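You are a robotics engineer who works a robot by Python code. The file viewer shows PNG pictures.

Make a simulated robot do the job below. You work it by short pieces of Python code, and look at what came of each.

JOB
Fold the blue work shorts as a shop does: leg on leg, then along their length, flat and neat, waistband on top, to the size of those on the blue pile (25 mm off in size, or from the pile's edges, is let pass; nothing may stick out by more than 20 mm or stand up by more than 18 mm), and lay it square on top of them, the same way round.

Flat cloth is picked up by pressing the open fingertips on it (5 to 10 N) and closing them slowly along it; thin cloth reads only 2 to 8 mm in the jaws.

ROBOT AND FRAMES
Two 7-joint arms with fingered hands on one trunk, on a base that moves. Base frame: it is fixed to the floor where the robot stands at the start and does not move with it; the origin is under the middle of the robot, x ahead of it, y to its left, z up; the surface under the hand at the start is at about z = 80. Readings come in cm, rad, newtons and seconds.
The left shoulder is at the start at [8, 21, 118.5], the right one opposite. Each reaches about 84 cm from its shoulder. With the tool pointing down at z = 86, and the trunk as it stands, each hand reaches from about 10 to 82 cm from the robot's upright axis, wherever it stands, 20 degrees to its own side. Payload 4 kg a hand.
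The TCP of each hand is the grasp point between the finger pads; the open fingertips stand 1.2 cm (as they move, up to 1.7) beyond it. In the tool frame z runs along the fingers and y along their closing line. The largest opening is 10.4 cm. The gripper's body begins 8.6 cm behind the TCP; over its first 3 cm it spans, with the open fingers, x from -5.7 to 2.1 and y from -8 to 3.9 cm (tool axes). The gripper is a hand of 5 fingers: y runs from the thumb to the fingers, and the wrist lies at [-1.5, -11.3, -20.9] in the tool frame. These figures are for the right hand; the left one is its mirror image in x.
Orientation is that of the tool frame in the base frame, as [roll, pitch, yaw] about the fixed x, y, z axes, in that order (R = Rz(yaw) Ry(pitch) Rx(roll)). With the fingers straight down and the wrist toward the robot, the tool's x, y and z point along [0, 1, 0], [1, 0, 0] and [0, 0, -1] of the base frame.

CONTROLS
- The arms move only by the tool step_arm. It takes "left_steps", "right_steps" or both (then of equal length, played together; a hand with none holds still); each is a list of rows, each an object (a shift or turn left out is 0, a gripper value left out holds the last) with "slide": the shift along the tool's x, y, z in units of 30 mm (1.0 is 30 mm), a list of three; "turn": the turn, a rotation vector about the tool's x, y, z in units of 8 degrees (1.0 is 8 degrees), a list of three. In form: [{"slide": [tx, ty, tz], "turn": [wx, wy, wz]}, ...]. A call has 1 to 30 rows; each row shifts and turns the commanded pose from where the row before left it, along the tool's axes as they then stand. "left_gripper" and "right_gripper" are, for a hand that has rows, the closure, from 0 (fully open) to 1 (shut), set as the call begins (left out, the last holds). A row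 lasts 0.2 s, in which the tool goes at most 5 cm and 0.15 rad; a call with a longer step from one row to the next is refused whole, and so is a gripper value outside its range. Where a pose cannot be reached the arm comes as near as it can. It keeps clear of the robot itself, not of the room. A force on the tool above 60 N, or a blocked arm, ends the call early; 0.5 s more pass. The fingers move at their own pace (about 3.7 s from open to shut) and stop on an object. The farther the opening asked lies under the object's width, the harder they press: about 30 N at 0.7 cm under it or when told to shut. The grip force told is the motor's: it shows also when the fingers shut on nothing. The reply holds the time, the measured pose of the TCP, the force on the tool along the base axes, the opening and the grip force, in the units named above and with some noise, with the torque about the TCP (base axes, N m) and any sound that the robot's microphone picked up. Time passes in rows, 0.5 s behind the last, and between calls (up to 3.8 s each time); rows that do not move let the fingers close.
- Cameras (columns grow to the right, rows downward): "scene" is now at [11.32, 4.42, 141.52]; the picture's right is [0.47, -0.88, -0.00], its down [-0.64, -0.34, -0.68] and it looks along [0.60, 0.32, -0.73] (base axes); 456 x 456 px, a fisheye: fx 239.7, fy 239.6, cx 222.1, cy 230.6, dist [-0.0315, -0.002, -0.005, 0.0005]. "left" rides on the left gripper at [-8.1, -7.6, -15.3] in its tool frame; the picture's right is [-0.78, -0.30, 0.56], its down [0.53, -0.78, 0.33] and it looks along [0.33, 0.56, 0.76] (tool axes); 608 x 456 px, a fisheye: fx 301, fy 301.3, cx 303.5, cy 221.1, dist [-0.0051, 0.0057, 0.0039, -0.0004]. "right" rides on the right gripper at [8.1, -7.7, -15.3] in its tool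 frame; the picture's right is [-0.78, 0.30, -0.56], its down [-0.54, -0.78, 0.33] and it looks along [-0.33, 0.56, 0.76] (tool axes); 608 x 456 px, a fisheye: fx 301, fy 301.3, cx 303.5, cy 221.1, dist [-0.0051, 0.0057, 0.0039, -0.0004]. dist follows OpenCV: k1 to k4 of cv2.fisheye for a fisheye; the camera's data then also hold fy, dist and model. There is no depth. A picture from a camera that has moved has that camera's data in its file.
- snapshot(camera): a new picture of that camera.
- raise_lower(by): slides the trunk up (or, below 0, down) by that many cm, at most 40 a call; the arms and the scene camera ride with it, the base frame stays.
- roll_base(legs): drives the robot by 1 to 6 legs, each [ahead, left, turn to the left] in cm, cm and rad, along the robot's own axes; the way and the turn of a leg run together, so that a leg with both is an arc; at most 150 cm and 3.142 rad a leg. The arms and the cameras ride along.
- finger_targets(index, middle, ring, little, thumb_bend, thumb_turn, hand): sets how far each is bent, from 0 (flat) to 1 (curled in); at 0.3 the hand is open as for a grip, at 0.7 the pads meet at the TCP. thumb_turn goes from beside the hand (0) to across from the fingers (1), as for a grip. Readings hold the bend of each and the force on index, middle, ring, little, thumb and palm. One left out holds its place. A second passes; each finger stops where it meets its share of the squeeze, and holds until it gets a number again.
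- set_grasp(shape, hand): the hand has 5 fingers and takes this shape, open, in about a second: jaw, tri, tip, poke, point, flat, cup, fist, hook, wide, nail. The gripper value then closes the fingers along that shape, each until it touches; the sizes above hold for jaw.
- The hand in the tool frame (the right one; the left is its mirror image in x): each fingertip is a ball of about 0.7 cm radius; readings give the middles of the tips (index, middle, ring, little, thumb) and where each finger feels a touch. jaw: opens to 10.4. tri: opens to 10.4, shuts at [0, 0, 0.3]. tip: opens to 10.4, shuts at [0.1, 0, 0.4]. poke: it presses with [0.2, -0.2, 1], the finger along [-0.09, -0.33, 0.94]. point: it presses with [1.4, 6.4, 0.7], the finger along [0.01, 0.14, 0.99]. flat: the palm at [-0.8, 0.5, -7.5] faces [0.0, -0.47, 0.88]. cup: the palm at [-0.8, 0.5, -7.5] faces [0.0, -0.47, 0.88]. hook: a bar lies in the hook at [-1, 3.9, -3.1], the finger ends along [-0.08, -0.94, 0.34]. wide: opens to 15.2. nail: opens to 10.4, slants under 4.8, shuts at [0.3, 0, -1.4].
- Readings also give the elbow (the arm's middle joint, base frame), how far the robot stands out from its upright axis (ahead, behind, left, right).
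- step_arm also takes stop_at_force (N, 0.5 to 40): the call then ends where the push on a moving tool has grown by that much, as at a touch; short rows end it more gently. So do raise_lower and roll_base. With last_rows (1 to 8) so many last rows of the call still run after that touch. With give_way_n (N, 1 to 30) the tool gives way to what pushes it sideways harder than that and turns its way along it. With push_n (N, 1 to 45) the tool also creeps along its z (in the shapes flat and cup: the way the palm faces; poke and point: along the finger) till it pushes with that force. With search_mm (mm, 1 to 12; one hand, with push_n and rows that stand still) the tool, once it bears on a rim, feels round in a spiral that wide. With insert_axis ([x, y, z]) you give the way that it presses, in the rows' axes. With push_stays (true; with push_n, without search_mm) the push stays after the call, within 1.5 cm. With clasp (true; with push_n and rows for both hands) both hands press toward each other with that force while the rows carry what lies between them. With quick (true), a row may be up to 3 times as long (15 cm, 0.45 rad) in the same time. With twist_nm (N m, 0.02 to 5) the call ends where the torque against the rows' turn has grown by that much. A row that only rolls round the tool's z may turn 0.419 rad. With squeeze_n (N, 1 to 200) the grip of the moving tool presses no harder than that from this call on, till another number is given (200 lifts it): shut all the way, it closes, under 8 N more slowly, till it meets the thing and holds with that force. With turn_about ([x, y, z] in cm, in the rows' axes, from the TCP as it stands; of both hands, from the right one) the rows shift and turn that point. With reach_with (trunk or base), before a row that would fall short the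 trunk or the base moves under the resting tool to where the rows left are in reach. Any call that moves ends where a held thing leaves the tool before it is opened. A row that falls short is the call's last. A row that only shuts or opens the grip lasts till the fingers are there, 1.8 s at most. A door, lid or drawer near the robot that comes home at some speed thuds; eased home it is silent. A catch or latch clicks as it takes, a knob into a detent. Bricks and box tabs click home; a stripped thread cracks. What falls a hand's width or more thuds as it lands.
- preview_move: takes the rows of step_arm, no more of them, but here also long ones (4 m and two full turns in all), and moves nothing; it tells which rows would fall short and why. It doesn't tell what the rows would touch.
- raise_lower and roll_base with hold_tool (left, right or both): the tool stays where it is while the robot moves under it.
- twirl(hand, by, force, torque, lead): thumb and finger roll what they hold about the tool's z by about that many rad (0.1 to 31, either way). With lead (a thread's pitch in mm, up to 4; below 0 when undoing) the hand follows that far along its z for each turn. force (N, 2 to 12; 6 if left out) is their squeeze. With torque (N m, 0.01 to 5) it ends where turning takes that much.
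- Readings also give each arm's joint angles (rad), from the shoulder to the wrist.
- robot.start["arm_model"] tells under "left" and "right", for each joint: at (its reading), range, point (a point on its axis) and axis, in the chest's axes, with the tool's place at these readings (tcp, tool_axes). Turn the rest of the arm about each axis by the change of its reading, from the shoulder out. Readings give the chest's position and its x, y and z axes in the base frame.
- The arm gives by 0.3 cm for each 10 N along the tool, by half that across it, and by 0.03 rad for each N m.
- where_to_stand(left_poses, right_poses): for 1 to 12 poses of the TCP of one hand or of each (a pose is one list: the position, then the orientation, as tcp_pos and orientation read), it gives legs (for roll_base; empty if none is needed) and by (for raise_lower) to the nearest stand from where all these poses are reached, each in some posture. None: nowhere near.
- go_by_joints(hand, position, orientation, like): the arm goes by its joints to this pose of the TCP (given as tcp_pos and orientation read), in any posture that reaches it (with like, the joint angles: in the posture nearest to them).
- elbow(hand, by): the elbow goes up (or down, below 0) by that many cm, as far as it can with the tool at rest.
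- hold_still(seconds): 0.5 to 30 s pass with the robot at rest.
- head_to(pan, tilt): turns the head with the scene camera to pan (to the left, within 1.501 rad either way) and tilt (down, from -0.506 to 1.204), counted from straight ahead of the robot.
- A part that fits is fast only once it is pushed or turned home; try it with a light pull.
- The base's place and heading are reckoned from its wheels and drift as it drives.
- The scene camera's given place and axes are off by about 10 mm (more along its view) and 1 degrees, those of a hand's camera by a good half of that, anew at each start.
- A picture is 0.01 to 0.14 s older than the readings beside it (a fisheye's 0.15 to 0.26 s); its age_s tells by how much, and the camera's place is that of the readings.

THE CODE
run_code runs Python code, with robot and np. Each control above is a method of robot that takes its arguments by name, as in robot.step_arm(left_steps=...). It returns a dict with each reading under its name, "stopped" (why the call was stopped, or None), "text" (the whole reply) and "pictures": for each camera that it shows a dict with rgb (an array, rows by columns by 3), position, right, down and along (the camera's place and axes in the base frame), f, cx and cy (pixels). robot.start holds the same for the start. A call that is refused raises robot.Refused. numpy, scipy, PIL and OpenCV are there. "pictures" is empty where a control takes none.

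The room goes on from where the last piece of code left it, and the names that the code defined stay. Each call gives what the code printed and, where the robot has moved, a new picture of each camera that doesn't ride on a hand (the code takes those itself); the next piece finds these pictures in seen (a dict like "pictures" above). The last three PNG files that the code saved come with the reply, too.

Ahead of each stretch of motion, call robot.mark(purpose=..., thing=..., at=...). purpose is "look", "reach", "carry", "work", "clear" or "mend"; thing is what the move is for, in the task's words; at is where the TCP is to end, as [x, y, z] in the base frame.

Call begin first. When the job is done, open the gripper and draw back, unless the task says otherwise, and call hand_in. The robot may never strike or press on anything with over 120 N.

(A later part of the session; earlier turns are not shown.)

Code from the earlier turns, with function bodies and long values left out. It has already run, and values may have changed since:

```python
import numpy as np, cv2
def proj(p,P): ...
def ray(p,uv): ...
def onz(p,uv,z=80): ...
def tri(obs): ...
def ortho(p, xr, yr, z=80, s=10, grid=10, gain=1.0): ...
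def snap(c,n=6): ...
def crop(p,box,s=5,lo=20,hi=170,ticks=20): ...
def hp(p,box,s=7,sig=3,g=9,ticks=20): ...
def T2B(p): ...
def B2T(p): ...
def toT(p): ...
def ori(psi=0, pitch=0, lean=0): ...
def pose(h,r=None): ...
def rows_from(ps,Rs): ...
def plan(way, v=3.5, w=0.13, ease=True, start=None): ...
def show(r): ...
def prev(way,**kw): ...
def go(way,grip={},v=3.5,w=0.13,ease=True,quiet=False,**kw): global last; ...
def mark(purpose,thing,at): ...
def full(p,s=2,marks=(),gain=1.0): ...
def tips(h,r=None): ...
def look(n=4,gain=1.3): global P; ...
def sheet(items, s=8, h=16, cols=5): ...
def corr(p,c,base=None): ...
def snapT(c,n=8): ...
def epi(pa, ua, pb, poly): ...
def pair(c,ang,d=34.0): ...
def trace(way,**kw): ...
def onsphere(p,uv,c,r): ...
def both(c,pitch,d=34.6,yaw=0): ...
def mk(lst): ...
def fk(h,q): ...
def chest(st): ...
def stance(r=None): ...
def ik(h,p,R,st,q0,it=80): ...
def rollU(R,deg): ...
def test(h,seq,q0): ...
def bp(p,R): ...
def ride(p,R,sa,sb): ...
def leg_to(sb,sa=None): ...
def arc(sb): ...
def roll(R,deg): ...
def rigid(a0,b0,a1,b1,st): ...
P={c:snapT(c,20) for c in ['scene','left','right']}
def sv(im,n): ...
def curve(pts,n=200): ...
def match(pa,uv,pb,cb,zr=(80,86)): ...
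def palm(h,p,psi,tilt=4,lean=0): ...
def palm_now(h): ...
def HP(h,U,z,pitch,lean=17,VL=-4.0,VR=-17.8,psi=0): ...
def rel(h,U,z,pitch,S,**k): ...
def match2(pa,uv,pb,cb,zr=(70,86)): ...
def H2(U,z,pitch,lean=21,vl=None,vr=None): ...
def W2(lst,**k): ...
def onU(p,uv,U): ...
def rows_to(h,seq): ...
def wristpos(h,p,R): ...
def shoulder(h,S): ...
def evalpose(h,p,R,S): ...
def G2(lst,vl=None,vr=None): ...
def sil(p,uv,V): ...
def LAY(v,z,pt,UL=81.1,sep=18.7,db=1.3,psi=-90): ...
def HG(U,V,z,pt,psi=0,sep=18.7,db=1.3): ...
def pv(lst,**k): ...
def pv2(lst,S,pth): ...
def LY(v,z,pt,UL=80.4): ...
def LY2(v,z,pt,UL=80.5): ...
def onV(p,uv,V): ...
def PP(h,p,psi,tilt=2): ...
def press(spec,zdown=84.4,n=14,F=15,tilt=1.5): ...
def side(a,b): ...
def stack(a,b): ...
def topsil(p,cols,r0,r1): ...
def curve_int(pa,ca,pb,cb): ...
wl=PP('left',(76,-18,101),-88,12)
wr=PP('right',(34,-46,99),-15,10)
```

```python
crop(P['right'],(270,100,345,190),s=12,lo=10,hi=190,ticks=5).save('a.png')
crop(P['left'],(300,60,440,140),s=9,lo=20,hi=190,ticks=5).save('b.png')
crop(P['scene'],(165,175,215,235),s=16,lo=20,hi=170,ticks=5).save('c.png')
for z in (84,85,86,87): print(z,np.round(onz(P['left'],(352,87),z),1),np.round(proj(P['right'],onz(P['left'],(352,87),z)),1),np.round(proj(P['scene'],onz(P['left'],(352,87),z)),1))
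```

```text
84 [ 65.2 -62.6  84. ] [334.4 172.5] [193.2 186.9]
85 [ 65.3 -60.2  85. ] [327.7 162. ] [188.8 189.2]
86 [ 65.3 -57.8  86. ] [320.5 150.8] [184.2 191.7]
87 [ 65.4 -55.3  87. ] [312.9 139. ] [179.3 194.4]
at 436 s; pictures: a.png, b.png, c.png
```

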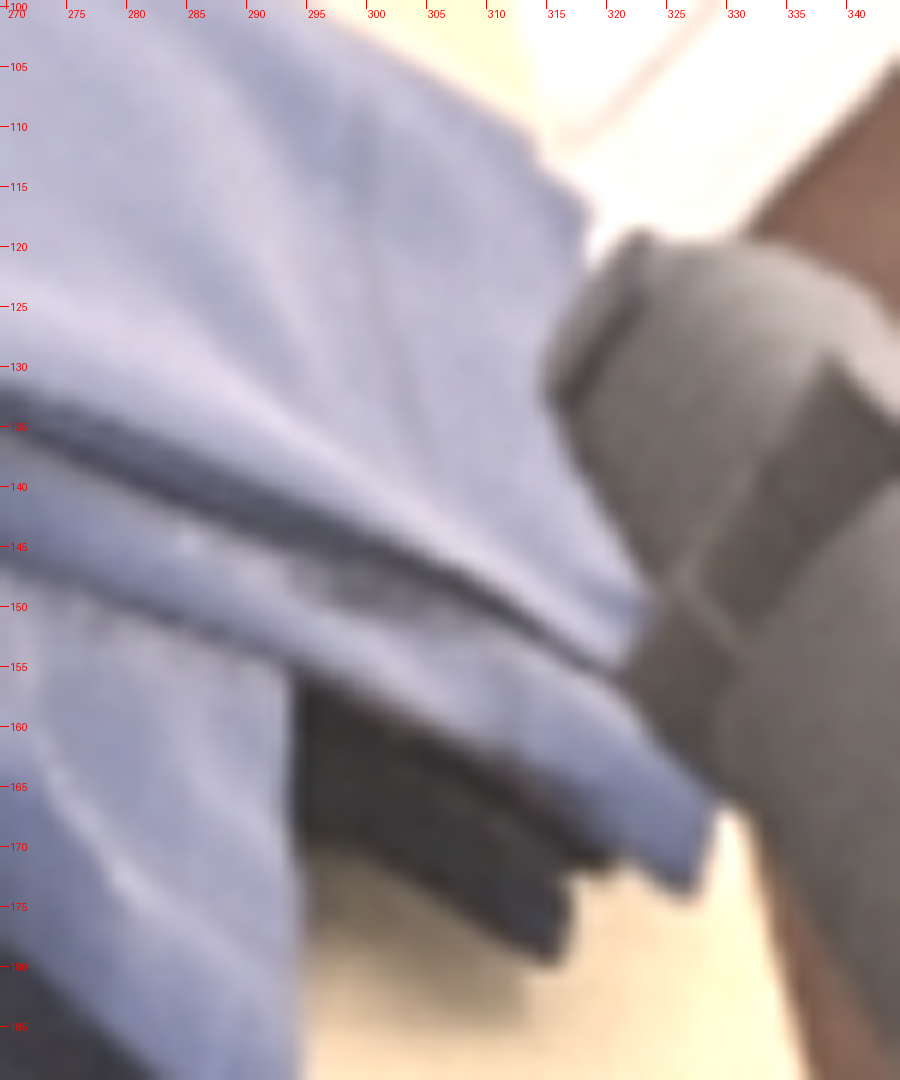

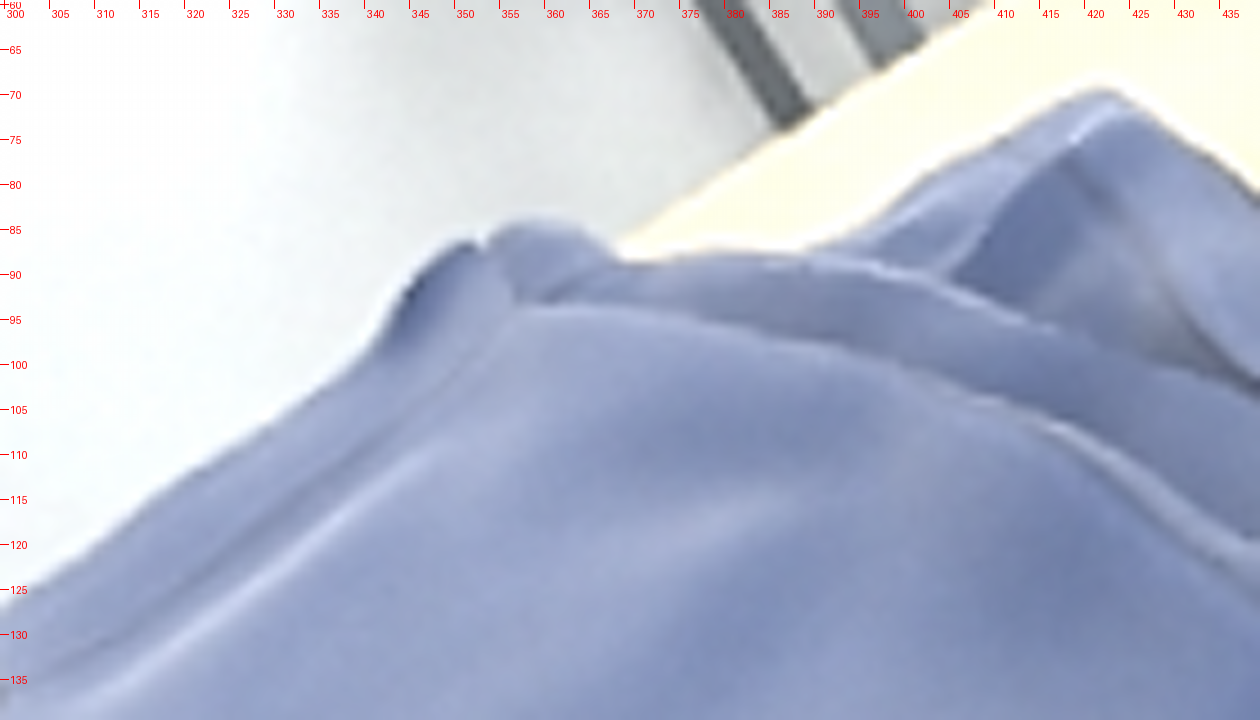

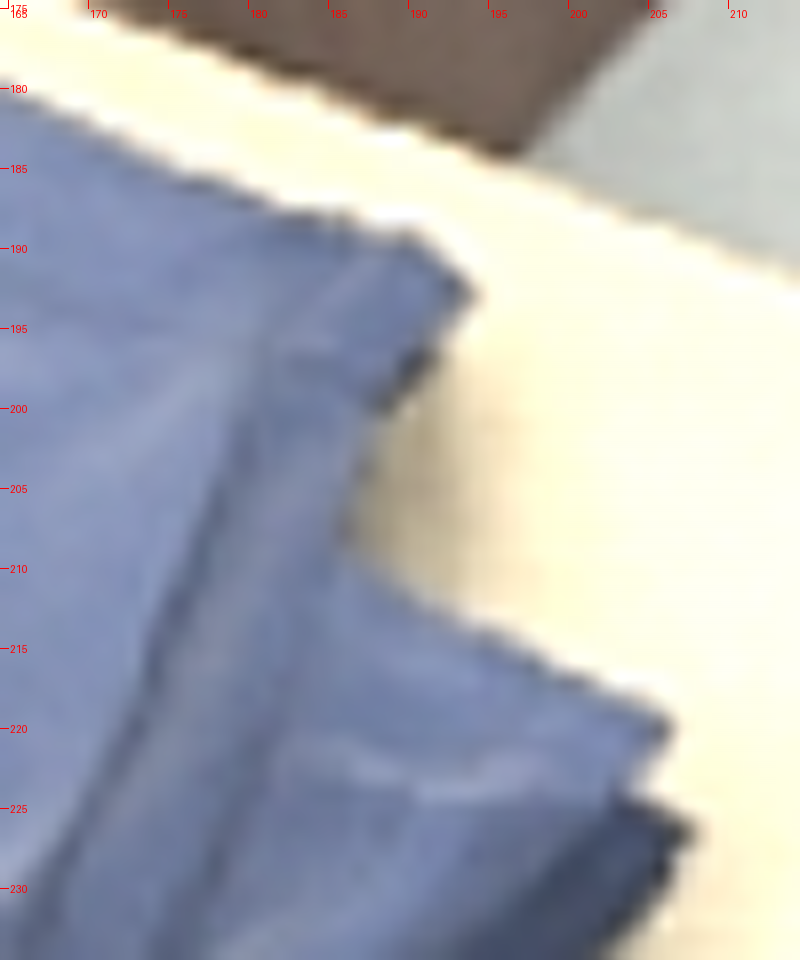

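Request:
hand_in()

```text
Handed in.
```

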